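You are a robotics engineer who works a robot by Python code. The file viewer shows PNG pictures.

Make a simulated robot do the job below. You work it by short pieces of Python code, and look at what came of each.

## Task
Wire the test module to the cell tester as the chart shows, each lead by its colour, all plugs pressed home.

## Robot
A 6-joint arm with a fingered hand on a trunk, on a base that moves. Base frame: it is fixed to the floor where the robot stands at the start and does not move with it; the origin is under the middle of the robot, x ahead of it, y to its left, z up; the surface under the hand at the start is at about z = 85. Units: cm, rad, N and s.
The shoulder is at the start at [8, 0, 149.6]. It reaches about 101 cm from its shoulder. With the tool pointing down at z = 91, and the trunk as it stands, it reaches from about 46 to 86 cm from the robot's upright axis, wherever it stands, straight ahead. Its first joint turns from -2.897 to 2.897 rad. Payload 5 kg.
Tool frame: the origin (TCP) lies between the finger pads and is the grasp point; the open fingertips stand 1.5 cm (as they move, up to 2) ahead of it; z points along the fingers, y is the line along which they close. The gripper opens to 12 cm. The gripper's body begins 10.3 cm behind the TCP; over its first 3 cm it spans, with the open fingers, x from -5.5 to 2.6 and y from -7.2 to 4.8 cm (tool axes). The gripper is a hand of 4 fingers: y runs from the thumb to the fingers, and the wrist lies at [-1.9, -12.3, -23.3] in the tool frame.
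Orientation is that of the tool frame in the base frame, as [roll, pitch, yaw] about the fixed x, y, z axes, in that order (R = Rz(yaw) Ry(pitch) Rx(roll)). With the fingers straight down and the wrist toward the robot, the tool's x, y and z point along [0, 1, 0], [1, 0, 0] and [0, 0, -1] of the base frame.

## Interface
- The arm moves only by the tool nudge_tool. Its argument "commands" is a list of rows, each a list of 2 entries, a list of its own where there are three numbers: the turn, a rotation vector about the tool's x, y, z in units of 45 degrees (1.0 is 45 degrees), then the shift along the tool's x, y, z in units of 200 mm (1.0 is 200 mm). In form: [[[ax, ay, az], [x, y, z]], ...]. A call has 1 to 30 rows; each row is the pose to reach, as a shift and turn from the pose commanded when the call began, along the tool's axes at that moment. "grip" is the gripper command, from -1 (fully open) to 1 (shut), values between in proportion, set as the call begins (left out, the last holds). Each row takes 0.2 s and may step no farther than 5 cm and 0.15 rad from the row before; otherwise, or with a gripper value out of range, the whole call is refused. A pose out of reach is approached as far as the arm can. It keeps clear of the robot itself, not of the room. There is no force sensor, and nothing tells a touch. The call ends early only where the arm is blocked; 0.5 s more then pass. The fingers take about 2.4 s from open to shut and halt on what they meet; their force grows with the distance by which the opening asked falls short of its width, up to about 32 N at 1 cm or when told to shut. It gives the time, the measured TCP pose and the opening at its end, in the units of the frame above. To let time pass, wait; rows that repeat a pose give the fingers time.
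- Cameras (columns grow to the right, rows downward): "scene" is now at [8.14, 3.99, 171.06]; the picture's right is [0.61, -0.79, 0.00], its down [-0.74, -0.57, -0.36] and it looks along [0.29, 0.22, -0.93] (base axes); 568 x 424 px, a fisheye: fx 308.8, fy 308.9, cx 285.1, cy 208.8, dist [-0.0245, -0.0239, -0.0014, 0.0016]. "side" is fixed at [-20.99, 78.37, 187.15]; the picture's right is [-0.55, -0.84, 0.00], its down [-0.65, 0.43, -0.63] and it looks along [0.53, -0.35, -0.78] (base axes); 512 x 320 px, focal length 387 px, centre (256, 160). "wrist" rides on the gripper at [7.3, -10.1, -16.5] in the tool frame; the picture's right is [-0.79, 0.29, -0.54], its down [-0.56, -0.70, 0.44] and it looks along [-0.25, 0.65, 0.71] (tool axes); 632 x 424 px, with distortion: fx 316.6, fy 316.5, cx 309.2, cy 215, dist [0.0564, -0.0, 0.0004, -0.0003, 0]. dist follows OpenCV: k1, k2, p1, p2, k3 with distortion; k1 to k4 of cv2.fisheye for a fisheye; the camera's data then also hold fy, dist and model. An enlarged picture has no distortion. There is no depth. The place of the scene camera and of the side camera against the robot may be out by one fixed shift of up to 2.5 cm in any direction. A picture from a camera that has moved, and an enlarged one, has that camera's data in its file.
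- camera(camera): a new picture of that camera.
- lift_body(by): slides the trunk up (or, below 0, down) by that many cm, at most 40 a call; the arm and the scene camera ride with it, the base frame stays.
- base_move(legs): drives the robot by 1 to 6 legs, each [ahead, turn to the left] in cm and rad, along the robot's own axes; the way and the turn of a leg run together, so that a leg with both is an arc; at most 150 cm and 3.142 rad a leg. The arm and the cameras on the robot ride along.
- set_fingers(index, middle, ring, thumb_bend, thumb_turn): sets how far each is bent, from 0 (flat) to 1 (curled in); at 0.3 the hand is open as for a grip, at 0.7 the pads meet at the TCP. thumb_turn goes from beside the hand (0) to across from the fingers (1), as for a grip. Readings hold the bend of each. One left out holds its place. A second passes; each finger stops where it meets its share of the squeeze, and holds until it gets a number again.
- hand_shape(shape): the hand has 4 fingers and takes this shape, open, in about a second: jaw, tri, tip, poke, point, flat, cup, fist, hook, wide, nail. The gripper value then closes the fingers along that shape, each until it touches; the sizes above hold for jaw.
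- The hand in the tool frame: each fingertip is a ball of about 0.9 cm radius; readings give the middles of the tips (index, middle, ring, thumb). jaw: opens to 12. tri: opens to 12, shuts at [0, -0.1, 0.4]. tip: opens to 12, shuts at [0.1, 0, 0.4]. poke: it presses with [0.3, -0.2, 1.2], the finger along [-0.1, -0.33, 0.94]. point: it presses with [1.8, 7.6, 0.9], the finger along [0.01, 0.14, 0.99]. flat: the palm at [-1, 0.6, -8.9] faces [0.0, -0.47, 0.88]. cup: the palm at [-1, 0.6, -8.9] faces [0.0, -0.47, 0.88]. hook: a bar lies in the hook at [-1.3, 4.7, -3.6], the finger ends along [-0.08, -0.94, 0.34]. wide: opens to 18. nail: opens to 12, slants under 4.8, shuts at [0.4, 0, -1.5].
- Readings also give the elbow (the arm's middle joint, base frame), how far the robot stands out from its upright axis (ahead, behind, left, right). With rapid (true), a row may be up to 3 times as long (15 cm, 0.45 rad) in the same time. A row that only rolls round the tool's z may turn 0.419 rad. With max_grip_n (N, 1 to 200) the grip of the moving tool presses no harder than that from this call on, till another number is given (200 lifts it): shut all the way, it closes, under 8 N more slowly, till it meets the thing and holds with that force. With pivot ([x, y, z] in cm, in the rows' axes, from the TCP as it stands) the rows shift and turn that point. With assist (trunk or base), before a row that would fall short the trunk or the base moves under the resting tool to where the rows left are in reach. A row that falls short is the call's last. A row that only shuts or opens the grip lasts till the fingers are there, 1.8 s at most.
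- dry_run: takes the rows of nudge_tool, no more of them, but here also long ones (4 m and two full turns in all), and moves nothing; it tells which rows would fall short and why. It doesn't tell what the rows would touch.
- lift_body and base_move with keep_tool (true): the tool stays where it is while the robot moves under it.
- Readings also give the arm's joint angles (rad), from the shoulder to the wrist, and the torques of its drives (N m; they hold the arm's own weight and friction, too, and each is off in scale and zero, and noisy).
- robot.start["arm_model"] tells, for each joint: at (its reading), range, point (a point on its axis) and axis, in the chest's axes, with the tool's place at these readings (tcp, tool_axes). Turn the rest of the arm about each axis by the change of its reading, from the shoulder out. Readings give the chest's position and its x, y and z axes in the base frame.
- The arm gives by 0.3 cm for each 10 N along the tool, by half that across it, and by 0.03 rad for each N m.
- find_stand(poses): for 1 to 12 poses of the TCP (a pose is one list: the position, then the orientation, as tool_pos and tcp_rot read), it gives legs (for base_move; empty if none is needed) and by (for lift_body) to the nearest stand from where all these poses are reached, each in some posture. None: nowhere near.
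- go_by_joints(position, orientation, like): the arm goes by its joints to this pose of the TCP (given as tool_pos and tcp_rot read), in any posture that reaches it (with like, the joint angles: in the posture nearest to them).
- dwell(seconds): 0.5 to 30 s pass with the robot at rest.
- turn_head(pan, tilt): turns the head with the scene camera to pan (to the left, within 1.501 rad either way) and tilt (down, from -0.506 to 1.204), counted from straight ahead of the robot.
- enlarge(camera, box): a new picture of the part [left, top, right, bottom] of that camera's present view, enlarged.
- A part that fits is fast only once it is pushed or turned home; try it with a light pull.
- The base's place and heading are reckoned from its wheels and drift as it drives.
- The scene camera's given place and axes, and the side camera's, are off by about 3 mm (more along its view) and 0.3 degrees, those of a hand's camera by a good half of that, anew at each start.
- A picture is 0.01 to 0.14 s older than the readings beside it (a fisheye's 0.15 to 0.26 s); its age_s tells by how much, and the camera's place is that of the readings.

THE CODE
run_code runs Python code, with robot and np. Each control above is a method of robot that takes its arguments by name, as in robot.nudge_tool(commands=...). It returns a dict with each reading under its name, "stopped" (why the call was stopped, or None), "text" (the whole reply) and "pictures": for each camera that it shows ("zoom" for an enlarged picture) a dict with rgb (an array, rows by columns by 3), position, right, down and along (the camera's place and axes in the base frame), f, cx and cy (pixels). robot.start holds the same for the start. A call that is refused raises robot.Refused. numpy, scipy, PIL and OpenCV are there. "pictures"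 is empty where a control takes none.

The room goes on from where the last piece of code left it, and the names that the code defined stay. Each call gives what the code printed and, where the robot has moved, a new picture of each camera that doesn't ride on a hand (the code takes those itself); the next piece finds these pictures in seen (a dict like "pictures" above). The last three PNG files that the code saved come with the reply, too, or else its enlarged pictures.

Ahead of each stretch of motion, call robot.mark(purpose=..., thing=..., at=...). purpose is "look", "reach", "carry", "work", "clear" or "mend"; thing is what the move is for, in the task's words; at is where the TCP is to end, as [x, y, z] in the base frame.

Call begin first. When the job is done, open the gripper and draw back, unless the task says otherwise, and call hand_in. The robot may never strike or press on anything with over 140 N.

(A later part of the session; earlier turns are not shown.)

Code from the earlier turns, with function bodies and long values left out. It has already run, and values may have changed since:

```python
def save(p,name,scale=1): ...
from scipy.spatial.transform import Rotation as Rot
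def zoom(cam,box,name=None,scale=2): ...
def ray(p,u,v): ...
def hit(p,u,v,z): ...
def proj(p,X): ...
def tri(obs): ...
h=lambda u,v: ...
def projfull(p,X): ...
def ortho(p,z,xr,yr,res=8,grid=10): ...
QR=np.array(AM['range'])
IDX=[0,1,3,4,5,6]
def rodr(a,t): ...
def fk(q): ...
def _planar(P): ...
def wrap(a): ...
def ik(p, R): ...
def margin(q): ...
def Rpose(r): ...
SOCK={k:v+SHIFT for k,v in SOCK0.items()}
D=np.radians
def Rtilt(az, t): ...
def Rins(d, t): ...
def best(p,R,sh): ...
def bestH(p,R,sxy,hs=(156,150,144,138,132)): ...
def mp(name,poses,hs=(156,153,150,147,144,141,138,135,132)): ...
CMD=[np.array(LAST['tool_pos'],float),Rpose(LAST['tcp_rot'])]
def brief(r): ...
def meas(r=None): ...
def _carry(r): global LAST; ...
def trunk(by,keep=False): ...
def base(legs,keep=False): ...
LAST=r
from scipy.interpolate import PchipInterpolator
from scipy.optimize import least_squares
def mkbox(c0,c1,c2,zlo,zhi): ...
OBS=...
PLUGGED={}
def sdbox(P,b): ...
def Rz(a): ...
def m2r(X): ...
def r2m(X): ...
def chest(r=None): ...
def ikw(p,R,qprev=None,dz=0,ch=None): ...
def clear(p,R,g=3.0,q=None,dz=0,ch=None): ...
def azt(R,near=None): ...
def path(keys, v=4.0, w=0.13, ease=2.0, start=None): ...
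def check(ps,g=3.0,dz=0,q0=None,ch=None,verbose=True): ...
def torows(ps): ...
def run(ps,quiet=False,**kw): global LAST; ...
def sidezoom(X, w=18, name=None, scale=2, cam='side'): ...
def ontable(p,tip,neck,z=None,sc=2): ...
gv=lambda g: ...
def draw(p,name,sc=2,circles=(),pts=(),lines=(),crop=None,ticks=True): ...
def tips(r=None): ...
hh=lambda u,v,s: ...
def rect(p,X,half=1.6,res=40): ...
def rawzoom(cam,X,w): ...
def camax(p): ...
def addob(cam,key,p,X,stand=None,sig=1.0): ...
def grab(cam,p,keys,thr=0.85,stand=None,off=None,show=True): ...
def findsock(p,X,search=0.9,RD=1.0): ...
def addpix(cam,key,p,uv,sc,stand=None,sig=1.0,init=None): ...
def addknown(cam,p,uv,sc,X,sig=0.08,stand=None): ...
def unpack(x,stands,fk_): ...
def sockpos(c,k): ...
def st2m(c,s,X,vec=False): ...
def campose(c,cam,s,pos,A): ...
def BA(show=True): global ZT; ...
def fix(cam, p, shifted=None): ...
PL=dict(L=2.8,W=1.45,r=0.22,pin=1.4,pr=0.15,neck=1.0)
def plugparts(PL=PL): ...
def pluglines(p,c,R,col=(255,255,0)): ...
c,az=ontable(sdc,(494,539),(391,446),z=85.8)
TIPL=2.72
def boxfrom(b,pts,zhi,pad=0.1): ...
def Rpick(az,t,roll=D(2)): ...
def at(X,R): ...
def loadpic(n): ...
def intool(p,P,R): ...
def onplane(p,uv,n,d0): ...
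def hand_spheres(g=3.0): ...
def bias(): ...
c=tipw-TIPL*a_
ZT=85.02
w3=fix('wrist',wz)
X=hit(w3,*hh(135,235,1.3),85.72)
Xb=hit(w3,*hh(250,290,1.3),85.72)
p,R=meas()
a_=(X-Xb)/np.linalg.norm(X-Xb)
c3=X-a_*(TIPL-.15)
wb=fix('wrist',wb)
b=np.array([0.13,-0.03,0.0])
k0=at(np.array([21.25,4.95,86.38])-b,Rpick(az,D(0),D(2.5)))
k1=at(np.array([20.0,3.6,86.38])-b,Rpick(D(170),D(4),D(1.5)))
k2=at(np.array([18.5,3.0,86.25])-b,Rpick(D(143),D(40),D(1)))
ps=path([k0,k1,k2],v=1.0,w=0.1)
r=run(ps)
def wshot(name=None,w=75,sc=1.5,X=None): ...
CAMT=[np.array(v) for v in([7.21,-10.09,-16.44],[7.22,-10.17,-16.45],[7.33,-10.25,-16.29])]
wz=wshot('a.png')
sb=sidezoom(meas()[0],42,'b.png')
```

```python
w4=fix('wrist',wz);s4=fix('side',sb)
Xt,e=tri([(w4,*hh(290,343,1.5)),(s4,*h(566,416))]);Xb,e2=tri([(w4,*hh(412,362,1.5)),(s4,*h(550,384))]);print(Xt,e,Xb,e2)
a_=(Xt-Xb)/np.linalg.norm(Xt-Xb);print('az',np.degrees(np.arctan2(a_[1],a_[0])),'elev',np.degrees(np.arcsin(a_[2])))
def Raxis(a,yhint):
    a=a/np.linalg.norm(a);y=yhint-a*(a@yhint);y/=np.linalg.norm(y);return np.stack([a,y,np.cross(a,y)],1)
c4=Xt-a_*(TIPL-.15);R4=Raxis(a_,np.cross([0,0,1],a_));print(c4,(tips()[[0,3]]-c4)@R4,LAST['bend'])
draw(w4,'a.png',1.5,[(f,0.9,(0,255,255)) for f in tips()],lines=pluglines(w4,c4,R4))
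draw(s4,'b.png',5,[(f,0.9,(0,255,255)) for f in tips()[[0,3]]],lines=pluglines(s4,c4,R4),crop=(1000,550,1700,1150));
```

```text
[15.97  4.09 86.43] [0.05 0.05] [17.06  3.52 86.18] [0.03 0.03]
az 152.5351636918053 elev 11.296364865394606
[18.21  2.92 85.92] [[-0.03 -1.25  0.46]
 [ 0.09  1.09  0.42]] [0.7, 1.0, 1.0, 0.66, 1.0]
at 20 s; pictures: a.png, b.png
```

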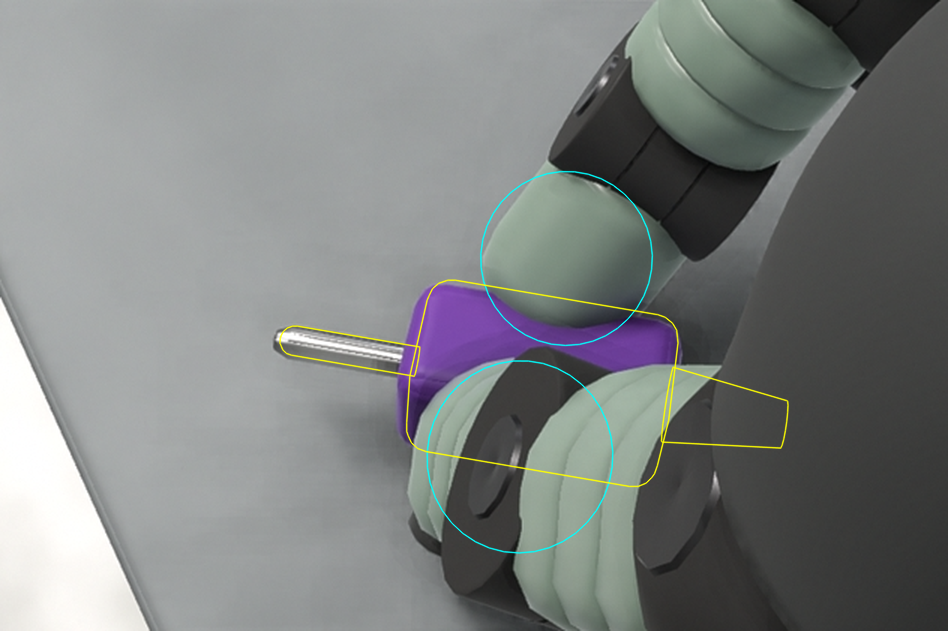

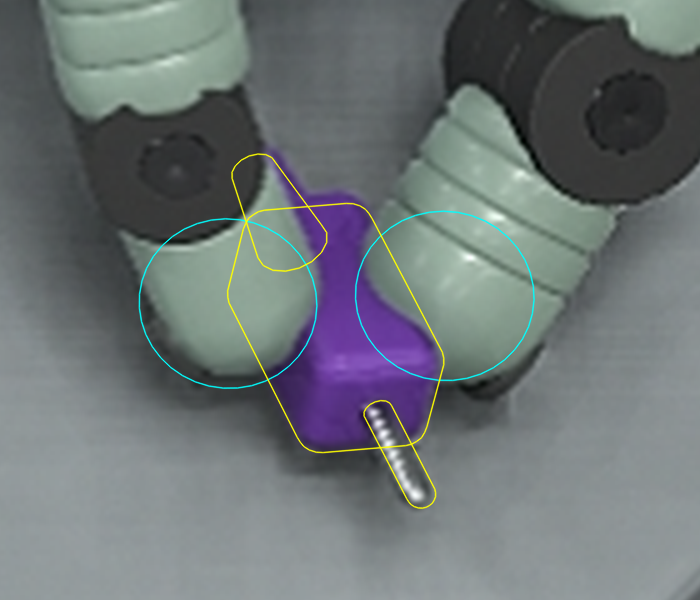

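```python
r=run([(CMD[0]+[0,0,-0.2],CMD[1]),(CMD[0]+[0,0,-0.38],CMD[1])]);print(r['fingertips'],tips()[[0,3]])
wz=wshot('a.png');print(CAMT[-1])
sb=sidezoom(meas()[0],42)
draw(sb,'b.png',4,crop=(700,350,1450,1000));
```

```text
t 21.0 pos [18.98, 2.91, 86.39] err [0.35 0.02 0.22] rot err [-0.001, 0.001, -0.001] gap 0.6 q [0.525, -0.045, 0.0, 1.396, 0.775, -1.868, -1.178] chest [-13.31, 0.02, 154.81]
[[0.36, 0.85, 0.51], [-1.13, -0.18, -6.89], [-3.3, -0.58, -7.75], [0.13, -1.47, 0.28]] [[19.01  3.95 86.24]
 [17.87  1.91 86.23]]
[  7.34 -10.27 -16.44]
at 21 s; pictures: scene, side, a.png, b.png
```

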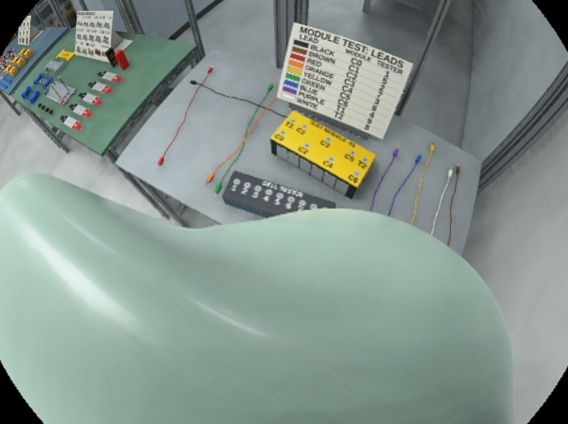

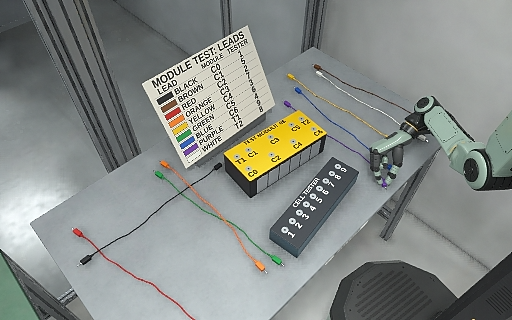

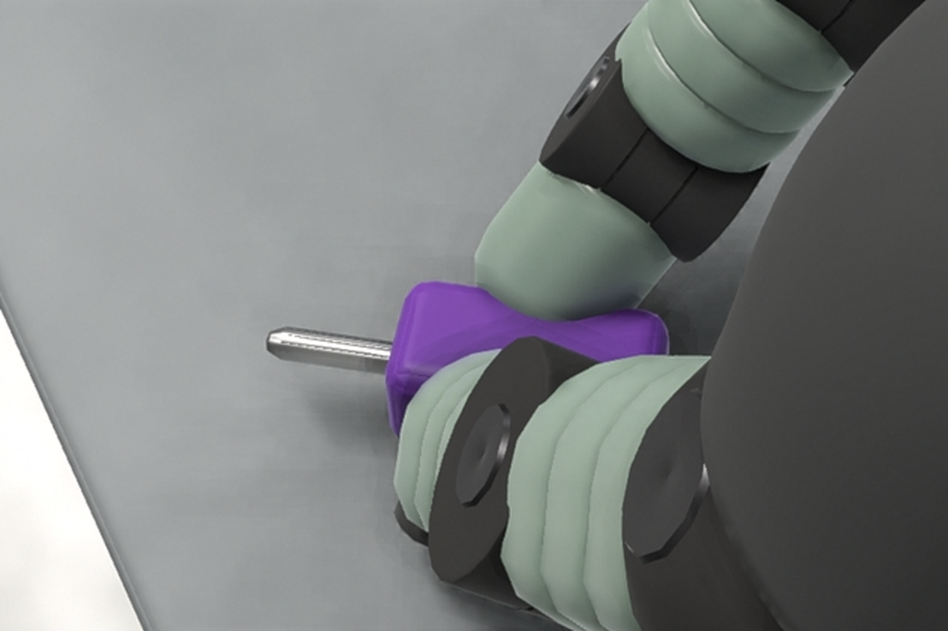

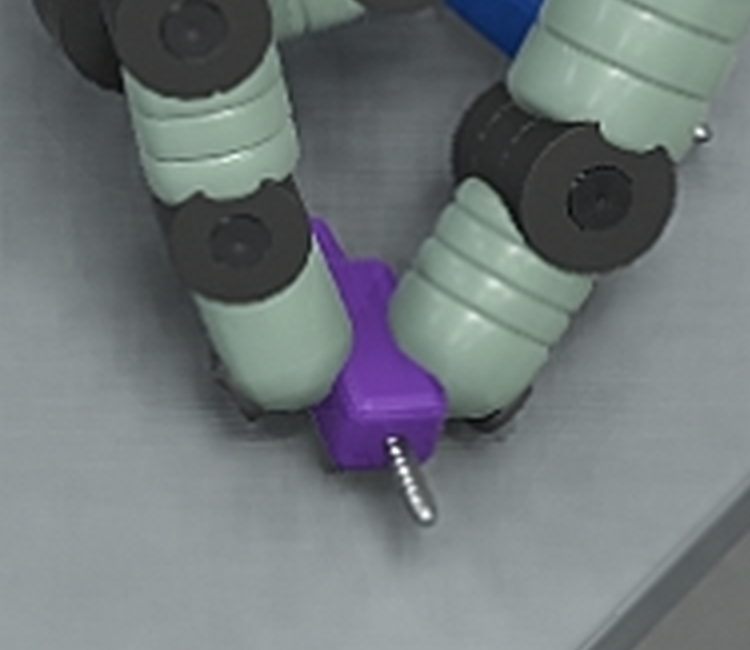

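```python
ps=path([(CMD[0]+[0,0,1.0],CMD[1]),(CMD[0]+[0.3,0.8,3.5],Rpick(D(143),D(28),0))],v=0.9,w=0.1);check(ps,1.2)
r=run(ps);print(r['fingertips'],r['bend'])
wz=wshot('a.png');print(CAMT[-1])
sb=sidezoom(meas()[0],42)
draw(sb,'b.png',4,crop=(700,350,1450,1000));
```

```text
7 rows; margin (0.11, 5.0, 2.0) max dq 0.10 q end [ 0.48 -0.18  0.    1.73  0.75 -1.82 -1.14] {'tester': (3.5, 'middle1', 6), 'table': (0.1, 'index0', 0)}
t 22.7 pos [19.12, 3.77, 89.72] err [0.19 0.08 0.05] rot err [0.004, 0.005, 0.002] gap 0.54 q [0.469, -0.176, 0.0, 1.717, 0.747, -1.82, -1.138] chest [-13.28, 0.02, 154.8]
[[0.36, 0.85, 0.51], [-1.13, -0.18, -6.89], [-3.3, -0.58, -7.75], [0.12, -1.52, 0.35]] [0.7, 1.0, 1.0, 0.66, 1.0]
[  7.2  -10.06 -16.42]
at 23 s; pictures: scene, side, a.png, b.png
```

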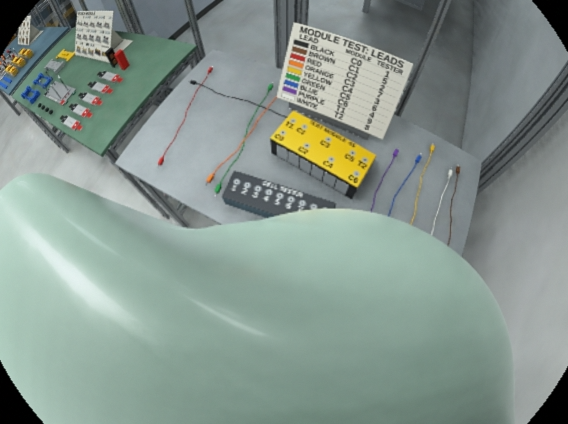

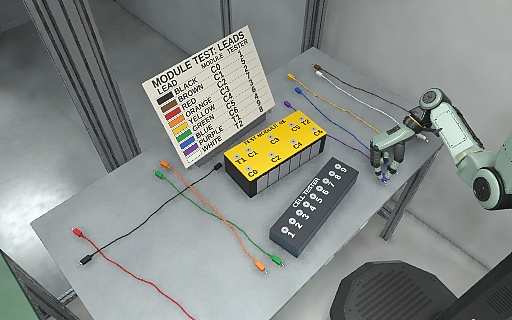

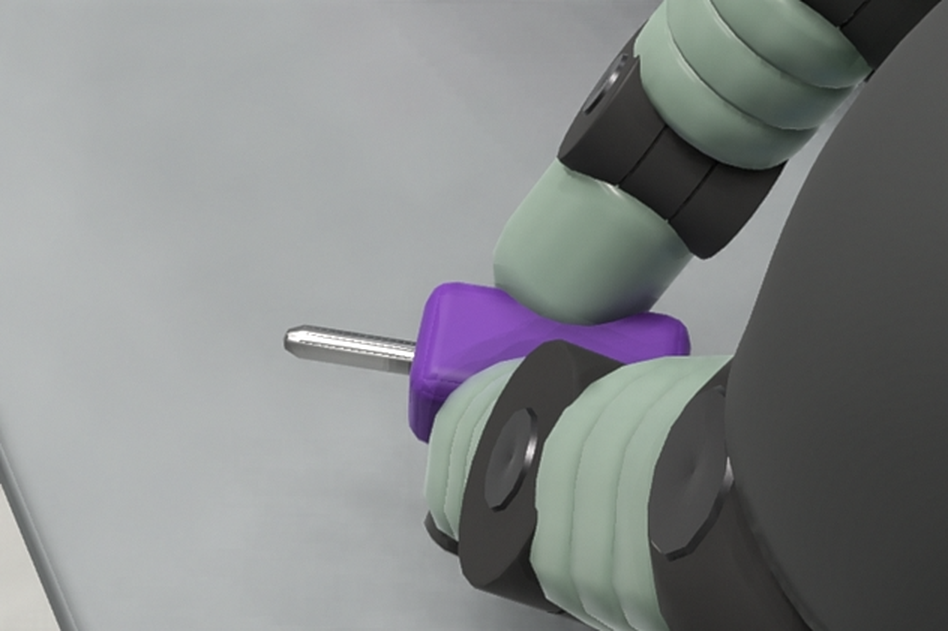

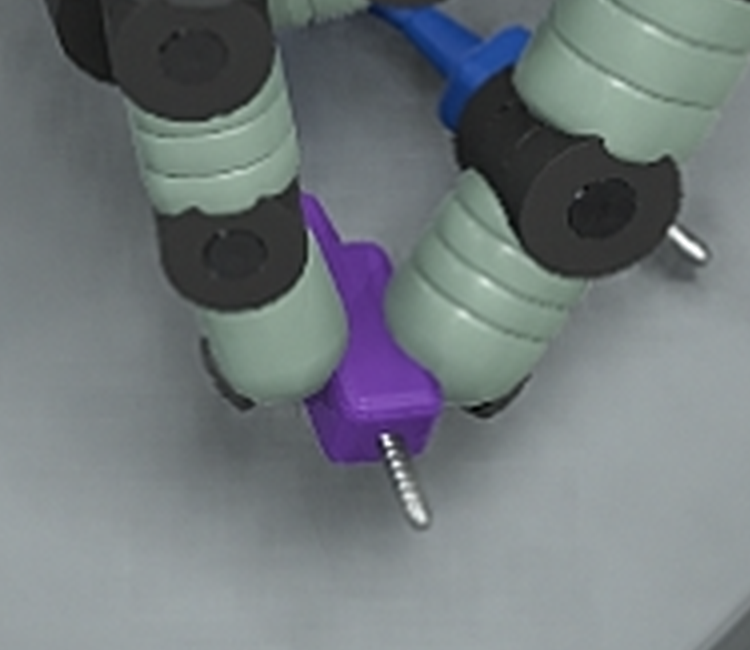

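```python
r=robot.camera(camera='wrist');print({k:v for k,v in r.items() if k not in('pictures','text')});w=r['pictures']['wrist'];print(w['position'],wz['position'])
w5=fix('wrist',wz);s5=fix('side',sb)
Xt,e=tri([(w5,*hh(300,342,1.5)),(s5,*hh(417+700,517+350,4))]);Xb,e2=tri([(w5,*hh(422,359,1.5)),(s5,*hh(386+700,437+350,4))]);print(Xt,e,Xb,e2)
p,R=meas();a_=(Xt-Xb)/np.linalg.norm(Xt-Xb);print('tool: tip',R.T@(Xt-p),'axis',R.T@a_,np.linalg.norm(Xt-Xb))
```

```text
{'stopped': None, 'taken': ''}
[ 14.25  -5.16 107.58] [ 14.25  -5.16 107.58]
[16.4   4.92 88.9 ] [0.01 0.01] [17.53  4.36 88.93] [0.02 0.02]
tool: tip [ 2.14 -0.71  2.08] axis [ 0.86 -0.18  0.48] 1.263540137106248
at 23 s; pictures: none, as the robot has not moved
```

```python
HP={'tip':R.T@(Xt+0.15*a_-p),'ax':R.T@a_}
DOWN=np.array([0,0,-1.])
def align(a,b):
    v=np.cross(a,b);s=np.linalg.norm(v);return np.eye(3) if s<1e-9 else rodr(v/s,np.arctan2(s,a@b))
def Rup(d):
    ax=HP['ax'];R0=Rins(d,np.arctan2(ax[2],ax[0]));return align(R0@ax,DOWN)@R0
def over(k,hgt,d,off=(0,0)):
    R=Rup(d);return (m2r(SOCK[k])+[off[0],off[1],hgt]-R@HP['tip'],R)
dd=D(45);k2=over('9',1.6,dd)
ps=path([(np.array([21.5,6,96.5]),Rtilt(D(158),D(-12))),(k2[0]+[-1,-1,2.2],Rtilt(D(205),D(-52))),(k2[0]-[.15,0,0],k2[1])],v=3,w=0.12)
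m,q=check(ps,1.0)
print(robot.dry_run(commands=torows(ps))['text'][:200])
if m>0.03:
    r=run(ps);print(r['fingertips'])
    WBOX=[200,170,350,270]
    def wshot(name=None,sc=1.5,box=None):
        z=zoom('wrist',box or WBOX,name,sc);p,R=meas();CAMT.append(R.T@(z['position']-p));return z
    wz=wshot('a.png');print(CAMT[-1])
    sb=sidezoom(SOCK['9']+[0,0,2],42);draw(sb,'b.png',4,crop=(650,300,1400,950))
    save(robot.camera(camera='wrist')['pictures']['wrist'],'c.png',1.2)
```

```text
21 rows; margin (0.13, 6.0, 20.0) max dq 0.14 q end [ 0.33 -0.13  0.    1.59  1.25 -1.83 -2.87] {'tester': (3.3, 'thumb0', 20), 'table': (3.7, 'index0', 0)}
would fall short: row 4, 5, 6, 7, 8, 9, 10, 11, 12, 13, 14, 15, 16, 17, 18, 19, 20, 21 (row 4: the arm would meet the robot's body; short by 1.1 cm and 0.105 rad; another posture of the arm reaches th
t 23.9 pos [19.84, 4.31, 92.68] err [-8.37 -9.34 -2.87] rot err [-0.3, 1.343, -1.046] gap 0.54 q [0.394, -0.286, 0.0, 1.974, 0.688, -1.731, -1.196] chest [-13.21, -0.02, 154.8]
[[0.36, 0.85, 0.51], [-1.13, -0.18, -6.89], [-3.3, -0.58, -7.75], [0.12, -1.52, 0.35]]
[  7.2  -10.32 -16.38]
at 24 s; pictures: scene, side, a.png, b.png, c.png
```

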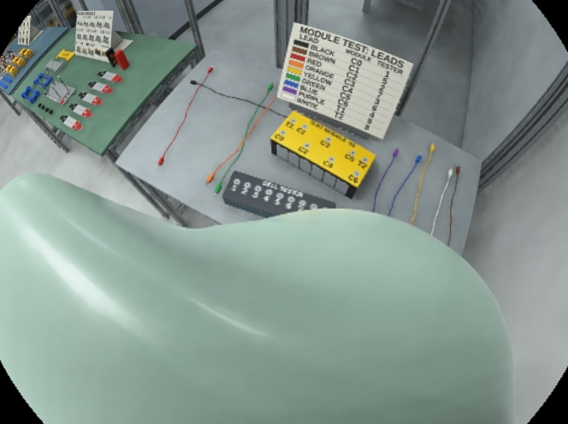

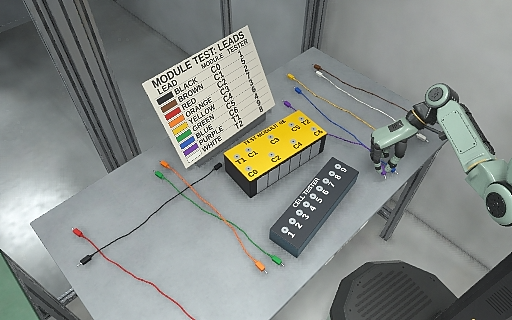

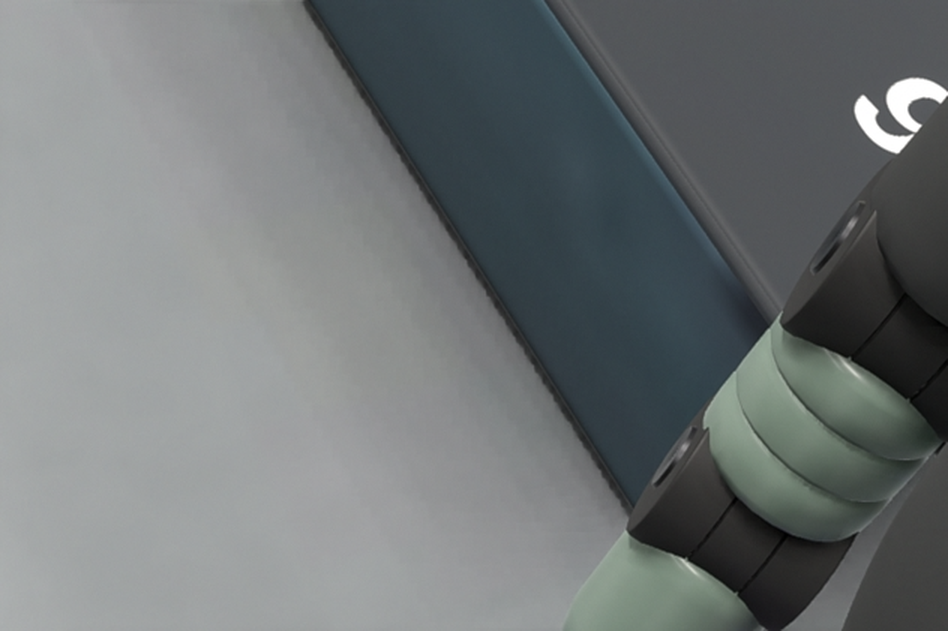

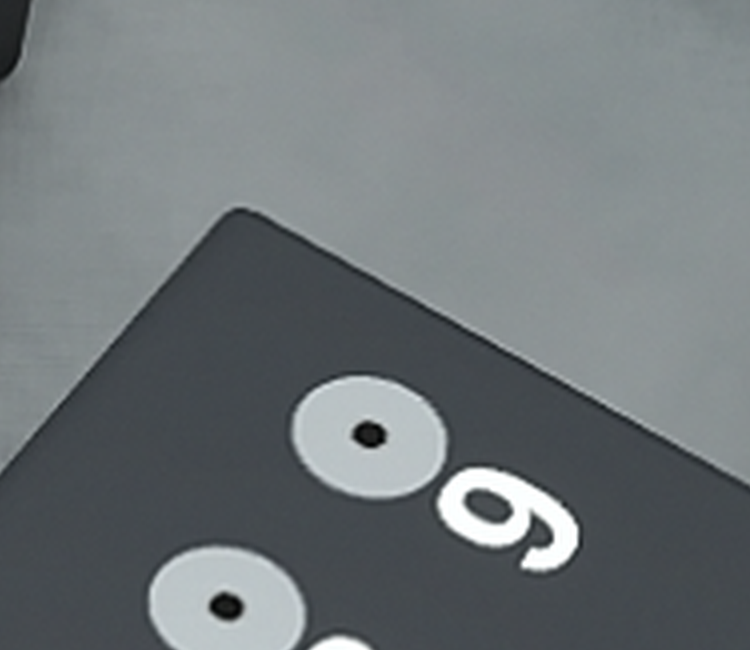

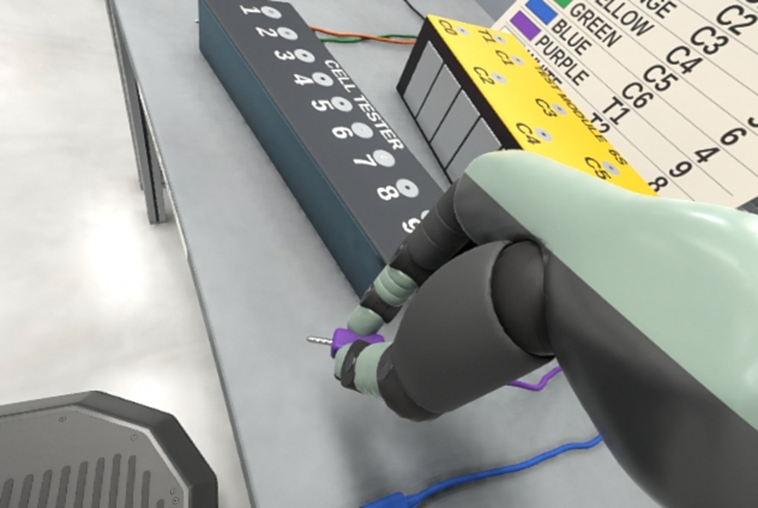

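```python
print(LAST['text'][:500]);print('----')
r=robot.dry_run(commands=[[[0,0,0],[0,0,0]]]);print(r.keys(),r['text']);print(tips())
```

```text
t: 23.9
tool_pos: [19.84, 4.31, 92.68]
tcp_rot: [-3.141, -0.238, 2.557]
finger_gap: 0.54
shape: tip
bend: [0.7, 1.0, 1.0, 0.66, 1.0]
fingertips: [[0.36, 0.85, 0.51], [-1.13, -0.18, -6.89], [-3.3, -0.58, -7.75], [0.12, -1.52, 0.35]]
joint angles: [0.394, -0.286, 0.0, 1.974, 0.688, -1.731, -1.196]
joint torques: [-1.13, 4.76, -0.36, 7.04, 1.68, 0.17, 0.29]
elbow: [-12.5, 2.96, 114.58]
out of reach, approached as far as the arm can: row 4 (row 4: the arm would meet the robot's body; short by 1.1 cm
----
dict_keys(['stopped', 'text', 'every row is in reach', 'fingertips at the last pose, as now bent (base frame)', 'pictures']) every row is in reach
fingertips at the last pose, as now bent (base frame): [[19.9, 5.1, 92.3], [21.9, 2.6, 99.1], [23.7, 1.1, 99.5], [18.8, 3.1, 92.4]]
[[19.92  5.28 92.27]
 [22.01  2.66 99.11]
 [23.72  1.05 99.43]
 [18.84  3.15 92.37]]
at 24 s; pictures: scene, side
```

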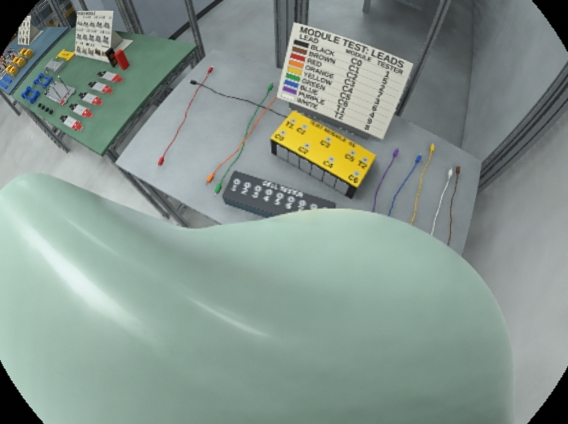

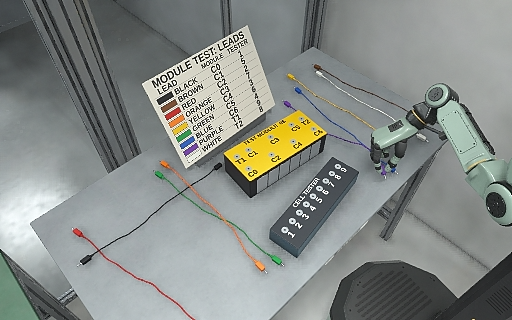

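```python
import re
CMD[0],CMD[1]=meas();CMD[0]=CMD[0]-[0.03,0.08,0]
def fkw(q,dz=0):
    c,C=chest();p,R,_,_=fk(q);return C@p+c+[0,0,dz],C@R
qn=np.array(LAST['joint angles'])
lim={}
for q1 in (1.6,1.2,0.9,0.6,0.3,0,-0.3,-0.6,-0.9,-1.2,-1.6):
    qa=qn.copy();qa[1]=0.1;qa[3]=1.7
    qb=qa.copy();qb[0]=q1
    qs=[qa]+[qa+(qb-qa)*s for s in (0.25,.5,.75,1)]
    q2s=np.linspace(0.0,-0.92,24)
    for x in q2s: q=qb.copy();q[1]=x;q[3]=1.7-x*0.6;qs.append(q)
    txt=robot.dry_run(commands=torows([fkw(q) for q in qs]))['text']
    m=re.search(r'row (\d+): ([^;]*)',txt)
    if m: i=int(m.group(1))-1;pts=fk(qs[i])[2];print(q1,'q2 %.2f'%qs[i][1],'elbow',pts[2],m.group(2))
    else: print(q1,'free')
```

```text
1.6 free
1.2 free
0.9 q2 -0.40 elbow [  0.34   9.62 -39.  ] the arm would meet the robot's body
0.6 q2 -0.32 elbow [  0.45   5.15 -39.85] the arm would meet the robot's body
0.3 q2 -0.32 elbow [ -0.74   2.69 -39.85] the arm would meet the robot's body
0 q2 -0.32 elbow [ -1.15  -0.01 -39.85] the arm would meet the robot's body
-0.3 q2 -0.32 elbow [ -0.74  -2.71 -39.85] the arm would meet the robot's body
-0.6 q2 -0.32 elbow [  0.45  -5.16 -39.85] the arm would meet the robot's body
-0.9 q2 -0.40 elbow [  0.35  -9.63 -39.  ] the arm would meet the robot's body
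-1.2 q2 -0.60 elbow [  0.82 -18.45 -35.78] the arm would meet the robot's body
-1.6 q2 -0.40 elbow [  8.35 -12.29 -39.  ] the arm would meet the robot's body
at 24 s; pictures: scene, side
```

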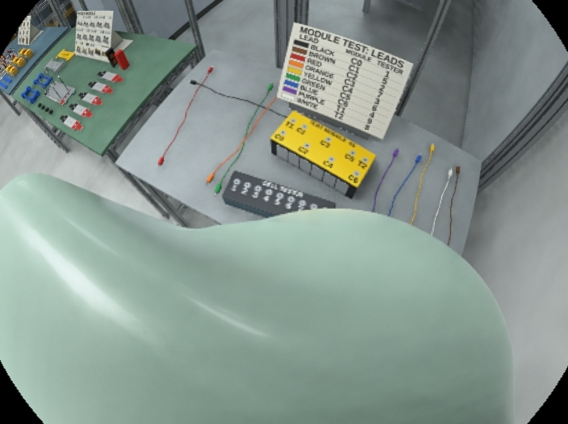

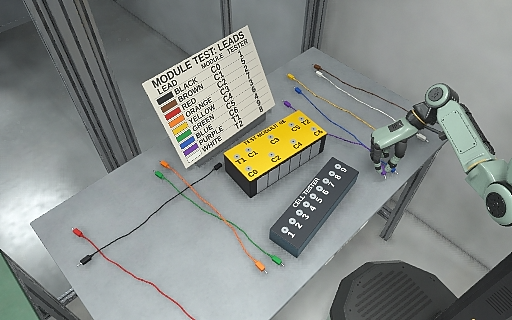

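```python
def jpath(keys,v=4.0,w=0.13,ease=2.0,qs=None,wj=0.2):
    q=ikw(CMD[0],CMD[1]);Q=[q]
    for i,k in enumerate(keys):
        if isinstance(k,np.ndarray) and k.shape==(7,): q=k
        else:
            c,C=chest();s=ik(C.T@(k[0]-c),C.T@k[1])
            assert s,f'key {i} out of reach'
            q=[x for x in s if x[5]*Q[0][5]>0][0] if qs is None else s[qs[i]]
        Q.append(q)
    Q=np.array(Q);u=np.r_[0,np.cumsum(np.linalg.norm(np.diff(Q,axis=0)*[2.5,2.5,0,2,1,1,1],axis=1)+1e-4)]
    f=PchipInterpolator(u,Q,axis=0);us=np.linspace(0,u[-1],300);QQ=f(us);X=[fkw(q) for q in QQ]
    ds=np.array([max(np.linalg.norm(X[i+1][0]-X[i][0])/v,np.arccos(np.clip((np.trace(X[i][1].T@X[i+1][1])-1)/2,-1,1))/w,np.abs(QQ[i+1]-QQ[i]).max()/wj) for i in range(len(X)-1)])+1e-9
    s=np.r_[0,np.cumsum(ds)];L=s[-1];n=max(1,int(np.ceil(L+ease)));tt=np.linspace(0,n,400)
    vel=np.clip(np.minimum(tt,n-tt)/max(ease,1e-3),0,1);S=np.r_[0,np.cumsum((vel[1:]+vel[:-1])/2)];S=S/S[-1]*L
    return [fkw(q) for q in f(np.interp(np.interp(np.arange(1,n+1),tt,S),s,us))]
def check(ps,g=3.0,dz=0,q0=None,ch=None,verbose=True,plug=False):
    q=np.array(LAST['joint angles']) if q0 is None else q0;mm=(9,);worst={};mj=0;el=99
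    for i,(p,R) in enumerate(ps):
        qn=ikw(p,R,q,dz,ch)
        if qn is None:
            if verbose: print('row',i,'out of reach')
            return -9,None
        mj=max(mj,np.abs(qn-q).max());q=qn
        m=[min(q[j]-QR[j,0],QR[j,1]-q[j]) for j in IDX];mm=min(mm,(round(min(m),2),IDX[int(np.argmin(m))],i));el=min(el,fk(q)[2][2][0])
        if verbose:
            cl=clear(p,R,g,q,dz,ch)
            if plug:
                T=r2m(np.array([p+R@(HP['tip']-s*HP['ax']) for s in(0,2,4)]));rr=np.array([0,.9,.9])
                cl['pin']=min((float((sdbox(T,b)-rr).min()),k) for k,b in list(OBS.items())+[(k,(SOCK[k]+[0,0,1.9],np.eye(3),np.array([.8,.8,1.9]))) for k in PLUGGED])
            for k,(d,l) in cl.items():
                if k not in worst or d<worst[k][0]: worst[k]=(round(float(d),1),l,i)
    if verbose: print(len(ps),'rows; margin',tuple(float(x) for x in mm),'elbow x %.1f'%el,'max dq %.2f'%mj,'q end',q,{k:v for k,v in worst.items() if v[0]<6})
    return min(mm[0],(el-0.8)/30),q
def dry(ps):
    idx=np.unique(np.linspace(0,len(ps)-1,min(30,len(ps))).round().astype(int))
    t=robot.dry_run(commands=torows([ps[i] for i in idx]))['text']
    ok=t.startswith('every row is in reach')
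    if not ok: print('DRY:',t[:420])
    return ok
class Halt(Exception): pass
def run(ps,quiet=False,gate=True,**kw):
    global LAST
    ps=list(ps)
    if gate and len(ps)>2 and not dry(ps): raise Halt('dry run falls short')
    while ps:
        n=len(ps) if len(ps)<=30 else (len(ps)+1)//2 if len(ps)<=60 else 30
        part,ps=ps[:n],ps[n:]
        r=robot.nudge_tool(commands=torows(part),**kw);LAST=r
        CMD[0],CMD[1]=part[-1][0].copy(),part[-1][1].copy()
        if r['stopped'] or 'out of reach' in r['text']:
            print('STOPPED',r['text']);CMD[0],CMD[1]=meas(r);raise Halt('stopped')
    if not quiet:
        p,R=meas(r);print('t',r['t'],'pos',r['tool_pos'],'err',p-CMD[0],'rot err',np.round(Rot.from_matrix(R@CMD[1].T).as_rotvec(),3).tolist(),'gap',r['finger_gap'],'tips',r['fingertips'][0],r['fingertips'][3])
    return r
k2=over('9',1.6,D(42));k3=over('9',3.2,D(36),(0,-1.5))
ps=jpath([k3,k2],v=3,w=0.12);m,q=check(ps,1.0,plug=True);print(np.array([p for p,R in ps])[::3])
```

```text
15 rows; margin (0.14, 6.0, 14.0) elbow x 0.8 max dq 0.19 q end [ 0.34 -0.16  0.    1.62  1.26 -1.78 -2.86] {'tester': (2.9, 'index0', 4), 'pin': (1.5, 'tester', 14)}
[[19.94  4.37 92.76]
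 [21.56  6.01 93.89]
 [23.51  7.97 95.35]
 [25.65 10.1  97.07]
 [28.16 12.21 97.61]]
at 24 s; pictures: none, as the robot has not moved
```

```python
r=run(ps)
WBOX=[200,225,350,325]
wz=wshot('a.png');print(CAMT[-1])
sb=sidezoom(SOCK['9']+[0,0,2],42);draw(sb,'b.png',4,crop=(650,250,1400,950))
save(robot.camera(camera='wrist')['pictures']['wrist'],'c.png',1.2)
```

```text
DRY: would fall short: row 2, 3, 4, 5, 6, 7, 8, 9, 10, 11, 12, 13, 14, 15 (row 2: the arm would meet the robot's body; short by 0.7 cm and 0.105 rad; another posture of the arm reaches the last pose; with assist the robot looks for a place from which the rows are in reach)
fingertips at the last pose, as now bent (base frame): [[27.9, 14.6, 95.2], [24.9, 9.3, 99.8], [25.6, 9.0, 102.1], [29.4, 12.8, 95.1]]
Traceback (most recent call last):
  File "code39", line 2, in <module>
    r=run(ps)
  File "code38", line 45, in run
    if gate and len(ps)>2 and not dry(ps): raise Halt('dry run falls short')
                                           ^^^^^^^^^^^^^^^^^^^^^^^^^^^^^^^^^
Halt: dry run falls short
at 24 s; pictures: scene, side
```

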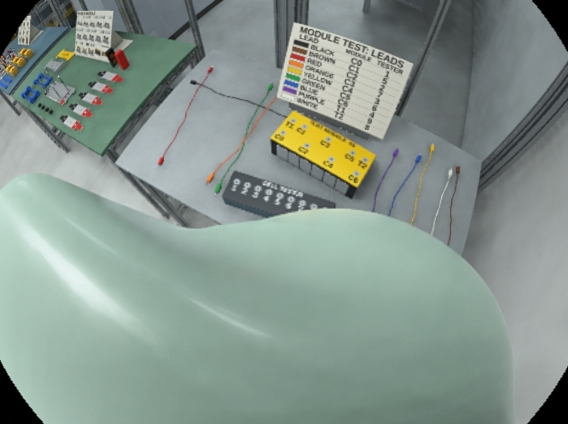

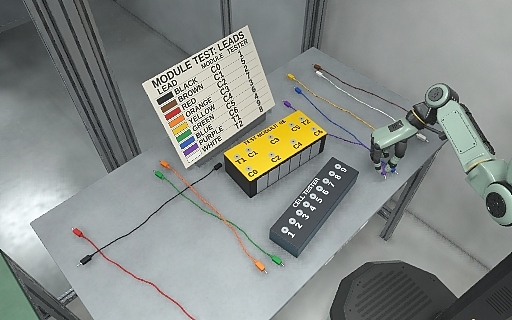

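```python
qa=ikw(*CMD);qb=ikw(*k2)
qm=qa*0.6+qb*0.4;qm[1]+=0.09;qm[3]-=0.06
ps=jpath([qm,k3,k2],v=3,w=0.12);m,q=check(ps,1.0,plug=True);print(np.array([p for p,R in ps])[::3])
r=run(ps)
WBOX=[200,225,350,325]
wz=wshot('a.png');print(CAMT[-1])
sb=sidezoom(SOCK['9']+[0,0,2],42);draw(sb,'b.png',4,crop=(650,250,1400,950))
save(robot.camera(camera='wrist')['pictures']['wrist'],'c.png',1.2)
```

```text
14 rows; margin (0.14, 6.0, 13.0) elbow x 1.4 max dq 0.17 q end [ 0.34 -0.16  0.    1.62  1.26 -1.78 -2.86] {'tester': (1.9, 'index0', 6), 'table': (5.7, 'thumb0', 3), 'pin': (1.4, 'tester', 8)}
[[20.43  4.23 92.56]
 [25.58  5.17 92.25]
 [27.58  7.66 93.26]
 [28.24 10.31 95.39]
 [28.34 13.25 96.08]]
Traceback (most recent call last):
  File "code40", line 5, in <module>
    r=run(ps)
  File "code38", line 49, in run
    r=robot.nudge_tool(commands=torows(part),**kw);LAST=r
Refused: row 3 steps farther than a row can; nothing moved
at 24 s; pictures: scene, side
```

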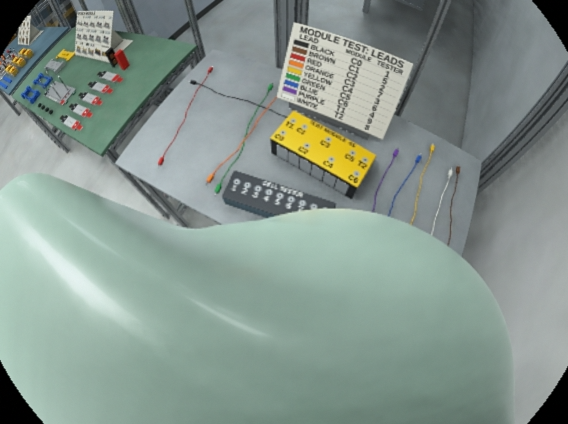

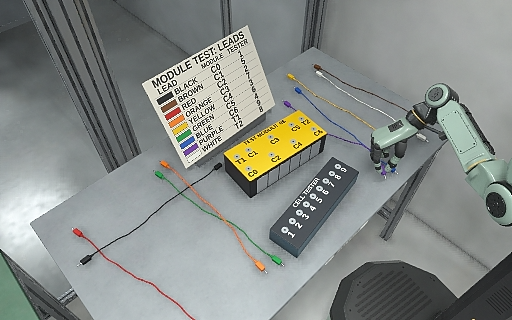

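```python
def ortho3(M):
    u,s,v=np.linalg.svd(M);return u@v
def chest(r=None):
    r=r or LAST; return np.array(r['chest position'],float),ortho3(np.array(r['chest axes'],float).T)
qa=ikw(*CMD);qb=ikw(*k2)
qm=qa*0.6+qb*0.4;qm[1]+=0.08;qm[3]+=0.0
ps=jpath([qm,k3,k2],v=3,w=0.12);m,q=check(ps,1.0,plug=True);print(np.array([p for p,R in ps])[::3])
r=run(ps)
WBOX=[200,225,350,325]
wz=wshot('a.png');print(CAMT[-1])
sb=sidezoom(SOCK['9']+[0,0,2],42);draw(sb,'b.png',4,crop=(650,250,1400,950))
save(robot.camera(camera='wrist')['pictures']['wrist'],'c.png',1.2)
```

```text
17 rows; margin (0.14, 6.0, 16.0) elbow x 1.1 max dq 0.14 q end [ 0.34 -0.16  0.    1.62  1.26 -1.78 -2.86] {'tester': (3.1, 'index0', 8), 'pin': (1.5, 'tester', 16)}
[[20.22  4.22 92.71]
 [24.44  4.45 93.4 ]
 [27.36  5.79 94.06]
 [28.21  8.21 94.92]
 [28.6  10.68 96.67]
 [28.32 13.32 95.97]]
t 27.7 pos [28.25, 13.72, 95.45] err [-0.09  0.03 -0.08] rot err [0.005, -0.006, 0.005] gap 0.45 tips [0.36, 0.85, 0.51] [0.14, -1.39, 0.52]
[  7.23 -10.09 -16.68]
at 28 s; pictures: scene, side, a.png, b.png, c.png
```

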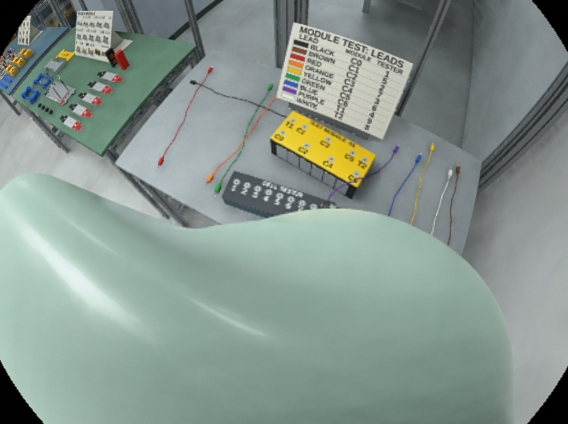

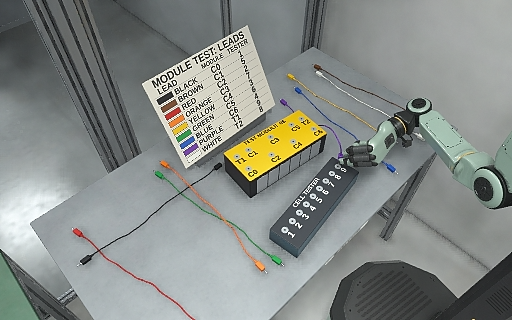

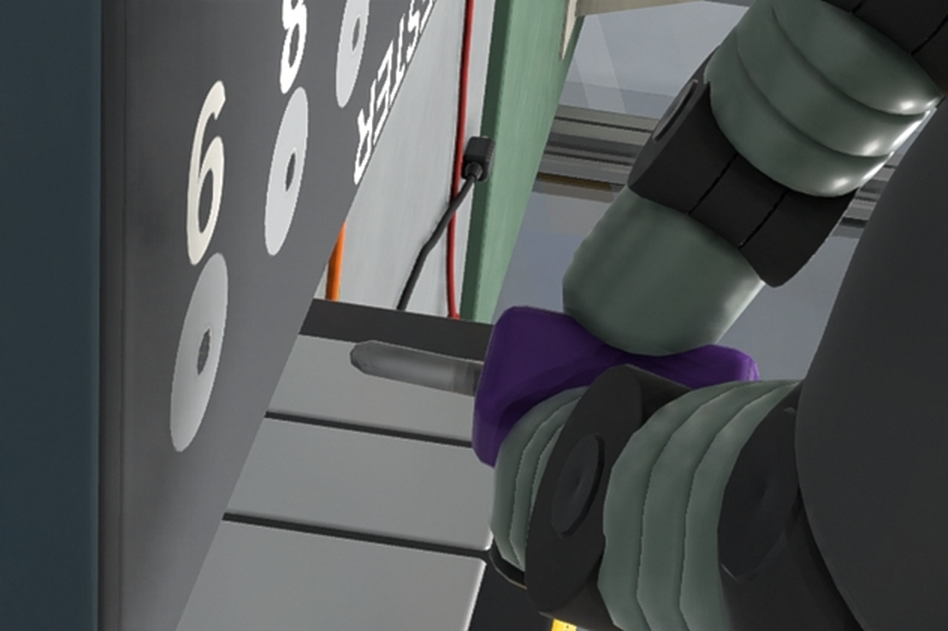

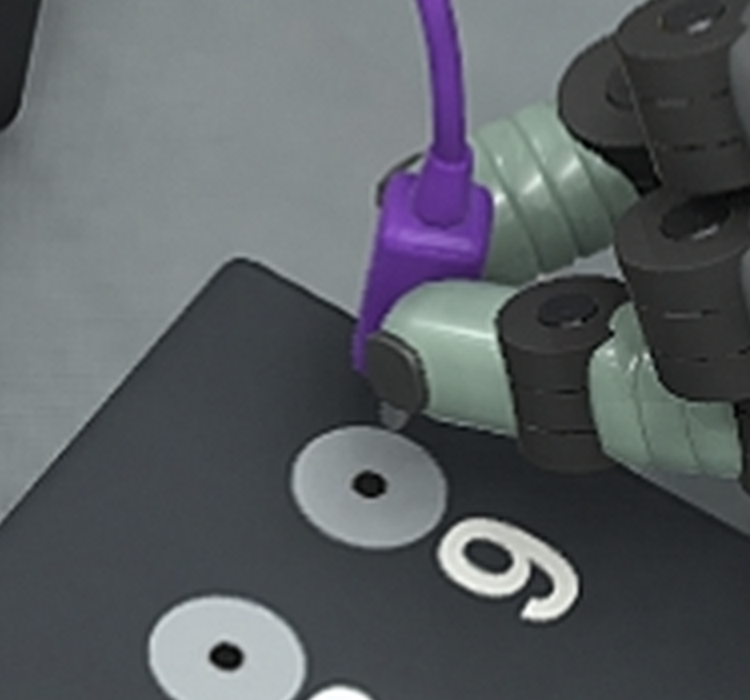

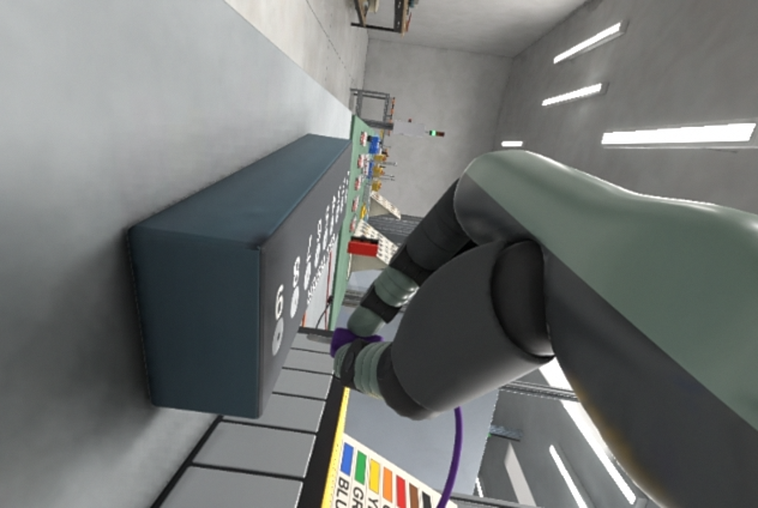

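```python
SA={'end':2.72,'tip':2.57,'base':1.3,'rear':-1.3,'neck':-2.5}
def fitplug(obs,c0=None,a0=None,prior=None):
    p,R=meas()
    a0=R@HP['ax'] if a0 is None else a0;c0=p+R@(HP['tip']-2.72*HP['ax']) if c0 is None else c0
    u=np.cross(a0,R[:,1]);u/=np.linalg.norm(u);v=np.cross(a0,u)
    def un(x): a=a0+x[3]*u+x[4]*v;return c0+x[:3],a/np.linalg.norm(a)
    def res(x):
        c,a=un(x);r=[]
        for pic,uv,nm,*w in obs:
            d=ray(pic,*uv);X=c+SA[nm]*a-pic['position'];e=X-d*(X@d)
            if nm!='tip' and nm!='end':  # loose along the axis
                ap=a-d*(a@d);ap/=np.linalg.norm(ap);e=e-0.6*ap*(e@ap)
            r+=list(e/(w[0] if w else 0.03))
        r+=list(x[:3]/0.6)+list(x[3:]/0.25)
        if prior: r+=prior(c,a)
        return np.array(r)
    so=least_squares(res,np.zeros(5));c,a=un(so.x);return c,a,so.fun
def sethp(c,a):
    p,R=meas();HP['tip']=R.T@(c+2.72*a-p);HP['ax']=R.T@a;print('in hand: centre',R.T@(c-p),'tip',HP['tip'],'axis',HP['ax'])
w6=fix('wrist',wz);s6=fix('side',sb)
cr=lambda u,v:hh(u+650,v+250,4)
c6,a6,f=fitplug([(w6,hh(366,358,1.5),'tip'),(w6,hh(490,379,1.5),'base'),(s6,cr(393,417),'tip'),(s6,cr(449,160),'neck'),(s6,cr(441,207),'rear')]);print(c6,a6,f)
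sethp(c6,a6);print('tip - socket',c6+2.72*a6-SOCK['9'])
print('socket by two views',tri([(w6,*hh(199,352,1.5)),(s6,*cr(369,487))]),SOCK['9'])
R6=Raxis(a6,meas()[1][:,1])
ring=lambda k,r=1.0:(m2r(SOCK[k])+r*np.stack([np.cos(np.linspace(0,6.283,40)),np.sin(np.linspace(0,6.283,40)),np.zeros(40)],1),(255,0,0))
draw(w6,'a.png',1.5,lines=pluglines(w6,c6,R6)+[ring('9'),ring('9',.22)])
draw(s6,'b.png',4,lines=pluglines(s6,c6,R6)+[ring('9')],crop=(650,250,1400,950));
```

```text
[28.91 14.14 95.03] [-0.05  0.01 -1.  ] [ 0.98 -0.05  2.    2.01 -0.67  0.27 -2.36  0.4  -1.48 -0.14 -0.56  0.32 -1.11  1.61 -1.72 -0.05  0.07 -0.06 -0.17 -0.16]
in hand: centre [-0.03 -0.21  0.86] tip [ 2.37 -0.59  2.08] axis [ 0.88 -0.14  0.45]
tip - socket [-0.26  0.1   1.48]
socket by two views (array([28.96, 14.04, 90.73]), array([0.07, 0.07])) [29.03 14.06 90.84]
at 28 s; pictures: a.png, b.png
```

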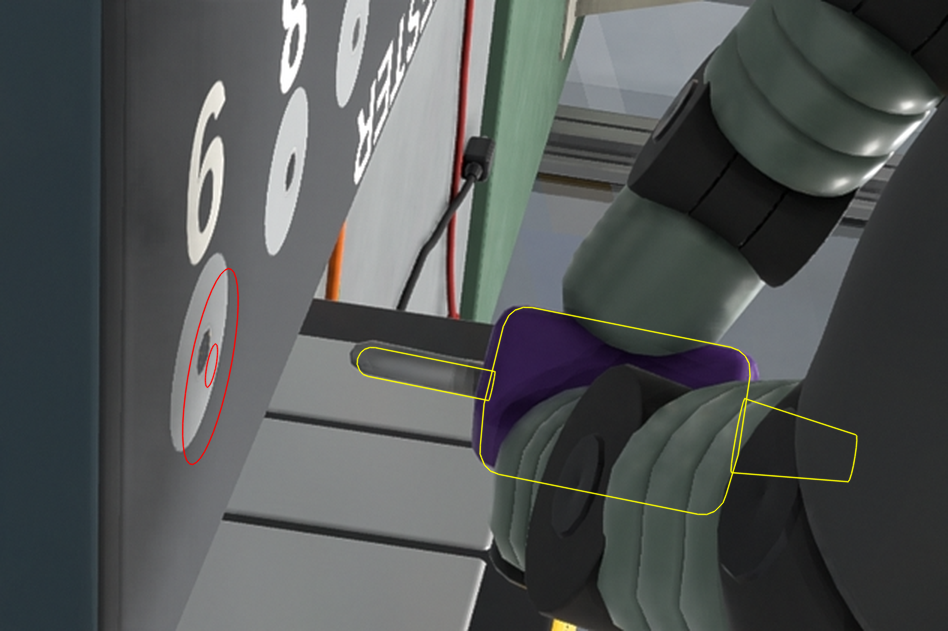

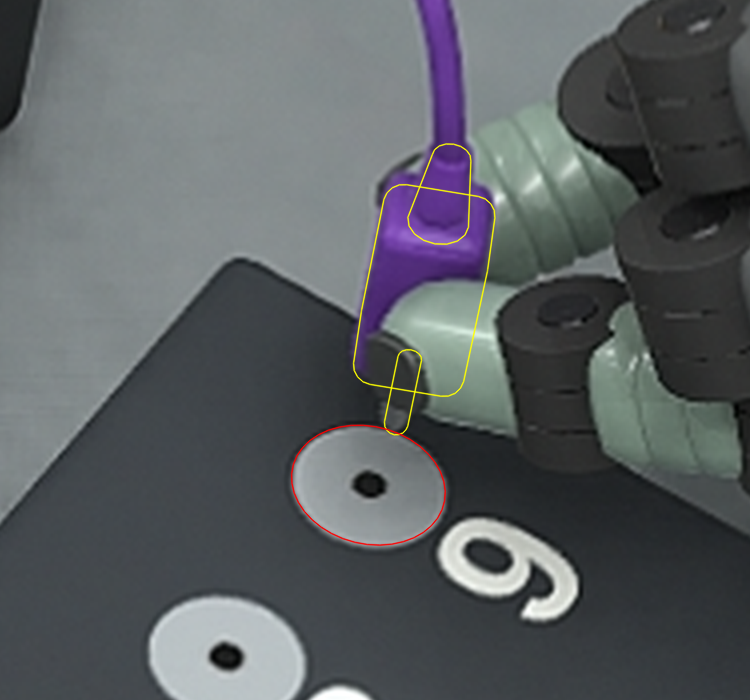

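```python
PL.update(L=2.8,W=1.42,r=0.25,pin=1.38,pr=0.17,neck=1.05);TIPL=2.78
SA.update(end=2.78,tip=2.61,base=1.4,rear=-1.4,neck=-2.45)
def fitplug(obs,c0=None,a0=None,prior=None):
    p,R=meas()
    a0=R@HP['ax'] if a0 is None else a0;c0=p+R@(HP['tip']-TIPL*HP['ax']) if c0 is None else c0
    u=np.cross(a0,R[:,1]);u/=np.linalg.norm(u);v=np.cross(a0,u)
    def un(x): a=a0+x[3]*u+x[4]*v;return c0+x[:3],a/np.linalg.norm(a)
    def res(x):
        c,a=un(x);r=[]
        for pic,uv,nm,*w in obs:
            d=ray(pic,*uv);X=c+SA[nm]*a-pic['position'];e=X-d*(X@d)
            if nm!='tip' and nm!='end':
                ap=a-d*(a@d);ap/=np.linalg.norm(ap);e=e-0.6*ap*(e@ap)
            r+=list(e/(w[0] if w else 0.03))
        r+=list(x[:3]/0.6)+list(x[3:]/0.25)
        if prior: r+=prior(c,a)
        return np.array(r)
    so=least_squares(res,np.zeros(5));c,a=un(so.x);return c,a,so.fun
def sethp(c,a):
    p,R=meas();HP['tip']=R.T@(c+TIPL*a-p);HP['ax']=R.T@a;print('in hand: centre',R.T@(c-p),'tip',HP['tip'],'axis',HP['ax'])
def anchor(p,k,uv):
    # shift the camera so that socket k is seen where it is in the picture
    p=dict(p);d=ray(p,*uv);X=m2r(SOCK[k])-p['position'];e=X-d*(X@d);p['position']=p['position']+e;return p,e
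addpix('wrist','9',wz,(199,352),1.5,sig=1.5);addpix('wrist','8',wz,(286,171),1.5,sig=1.5);BA()
w6,e=anchor(fix('wrist',wz),'9',hh(199,352,1.5));s6=fix('side',sb);print(e)
c6,a6,f=fitplug([(w6,hh(366,358,1.5),'tip'),(w6,hh(483,378,1.5),'base'),(s6,cr(393,417),'tip'),(s6,cr(449,160),'neck'),(s6,cr(441,207),'rear')]);print(c6,a6,np.abs(f).max())
sethp(c6,a6);T=c6+TIPL*a6;print('tip - socket',T-SOCK['9'])
def steer(k,T,a,hgt,gain=1.0,n=3,off=(0,0,0)):
    # rows that bring the measured tip T to hgt above socket k and the axis a upright
    dR=Rot.from_rotvec(Rot.from_matrix(align(a,DOWN)).as_rotvec()*gain).as_matrix();p,R=meas()
    goal=m2r(SOCK[k])+[0,0,hgt]+off;dp=goal-T+(T-p)-dR@(T-p)
    out=[]
    for s in np.arange(1,n+1)/n:
        sl=min(1,s*1.6);Rs=Rot.from_rotvec(Rot.from_matrix(dR).as_rotvec()*sl).as_matrix()
        out.append((CMD[0]+(goal-T)*[sl,sl,s]+(T-p)-Rs@(T-p),Rs@CMD[1]))
    return out
r=run(steer('9',T,a6,0.3))
wz=wshot('a.png');print(CAMT[-1])
sb=sidezoom(SOCK['9']+[0,0,2],42);draw(sb,'b.png',4,crop=(650,250,1400,950));
```

```text
rms 0.31 max 2.2 n 65
mod [45.2604 26.5108 94.4587  0.0831] [0.0501 0.0675 0.0741 0.0021] tes [24.4181 27.6624 90.6781  0.3242] [0.0467 0.0705 0.051  0.0022] zax 85.58+-0.07
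wrist [-0.0573  0.1023  0.0935  0.0005 -0.0034 -0.0004] shift [ 1.1581 -1.0436  0.0831] scale [-0.0014 -0.001  -0.0015] st [0. 0. 0.]
[ 0.01 -0.    0.  ]
[28.91 14.13 94.98] [-0.03 -0.   -1.  ] 0.8265042966359208
in hand: centre [ 0.01 -0.23  0.87] tip [ 2.45 -0.67  2.14] axis [ 0.88 -0.16  0.46]
tip - socket [-0.18  0.09  1.53]
t 28.6 pos [28.28, 13.63, 94.33] err [-0.13  0.03  0.05] rot err [0.001, -0.002, 0.005] gap 0.45 tips [0.36, 0.85, 0.51] [0.14, -1.39, 0.52]
[  7.38 -10.3  -16.41]
at 29 s; pictures: scene, side, a.png, b.png
```

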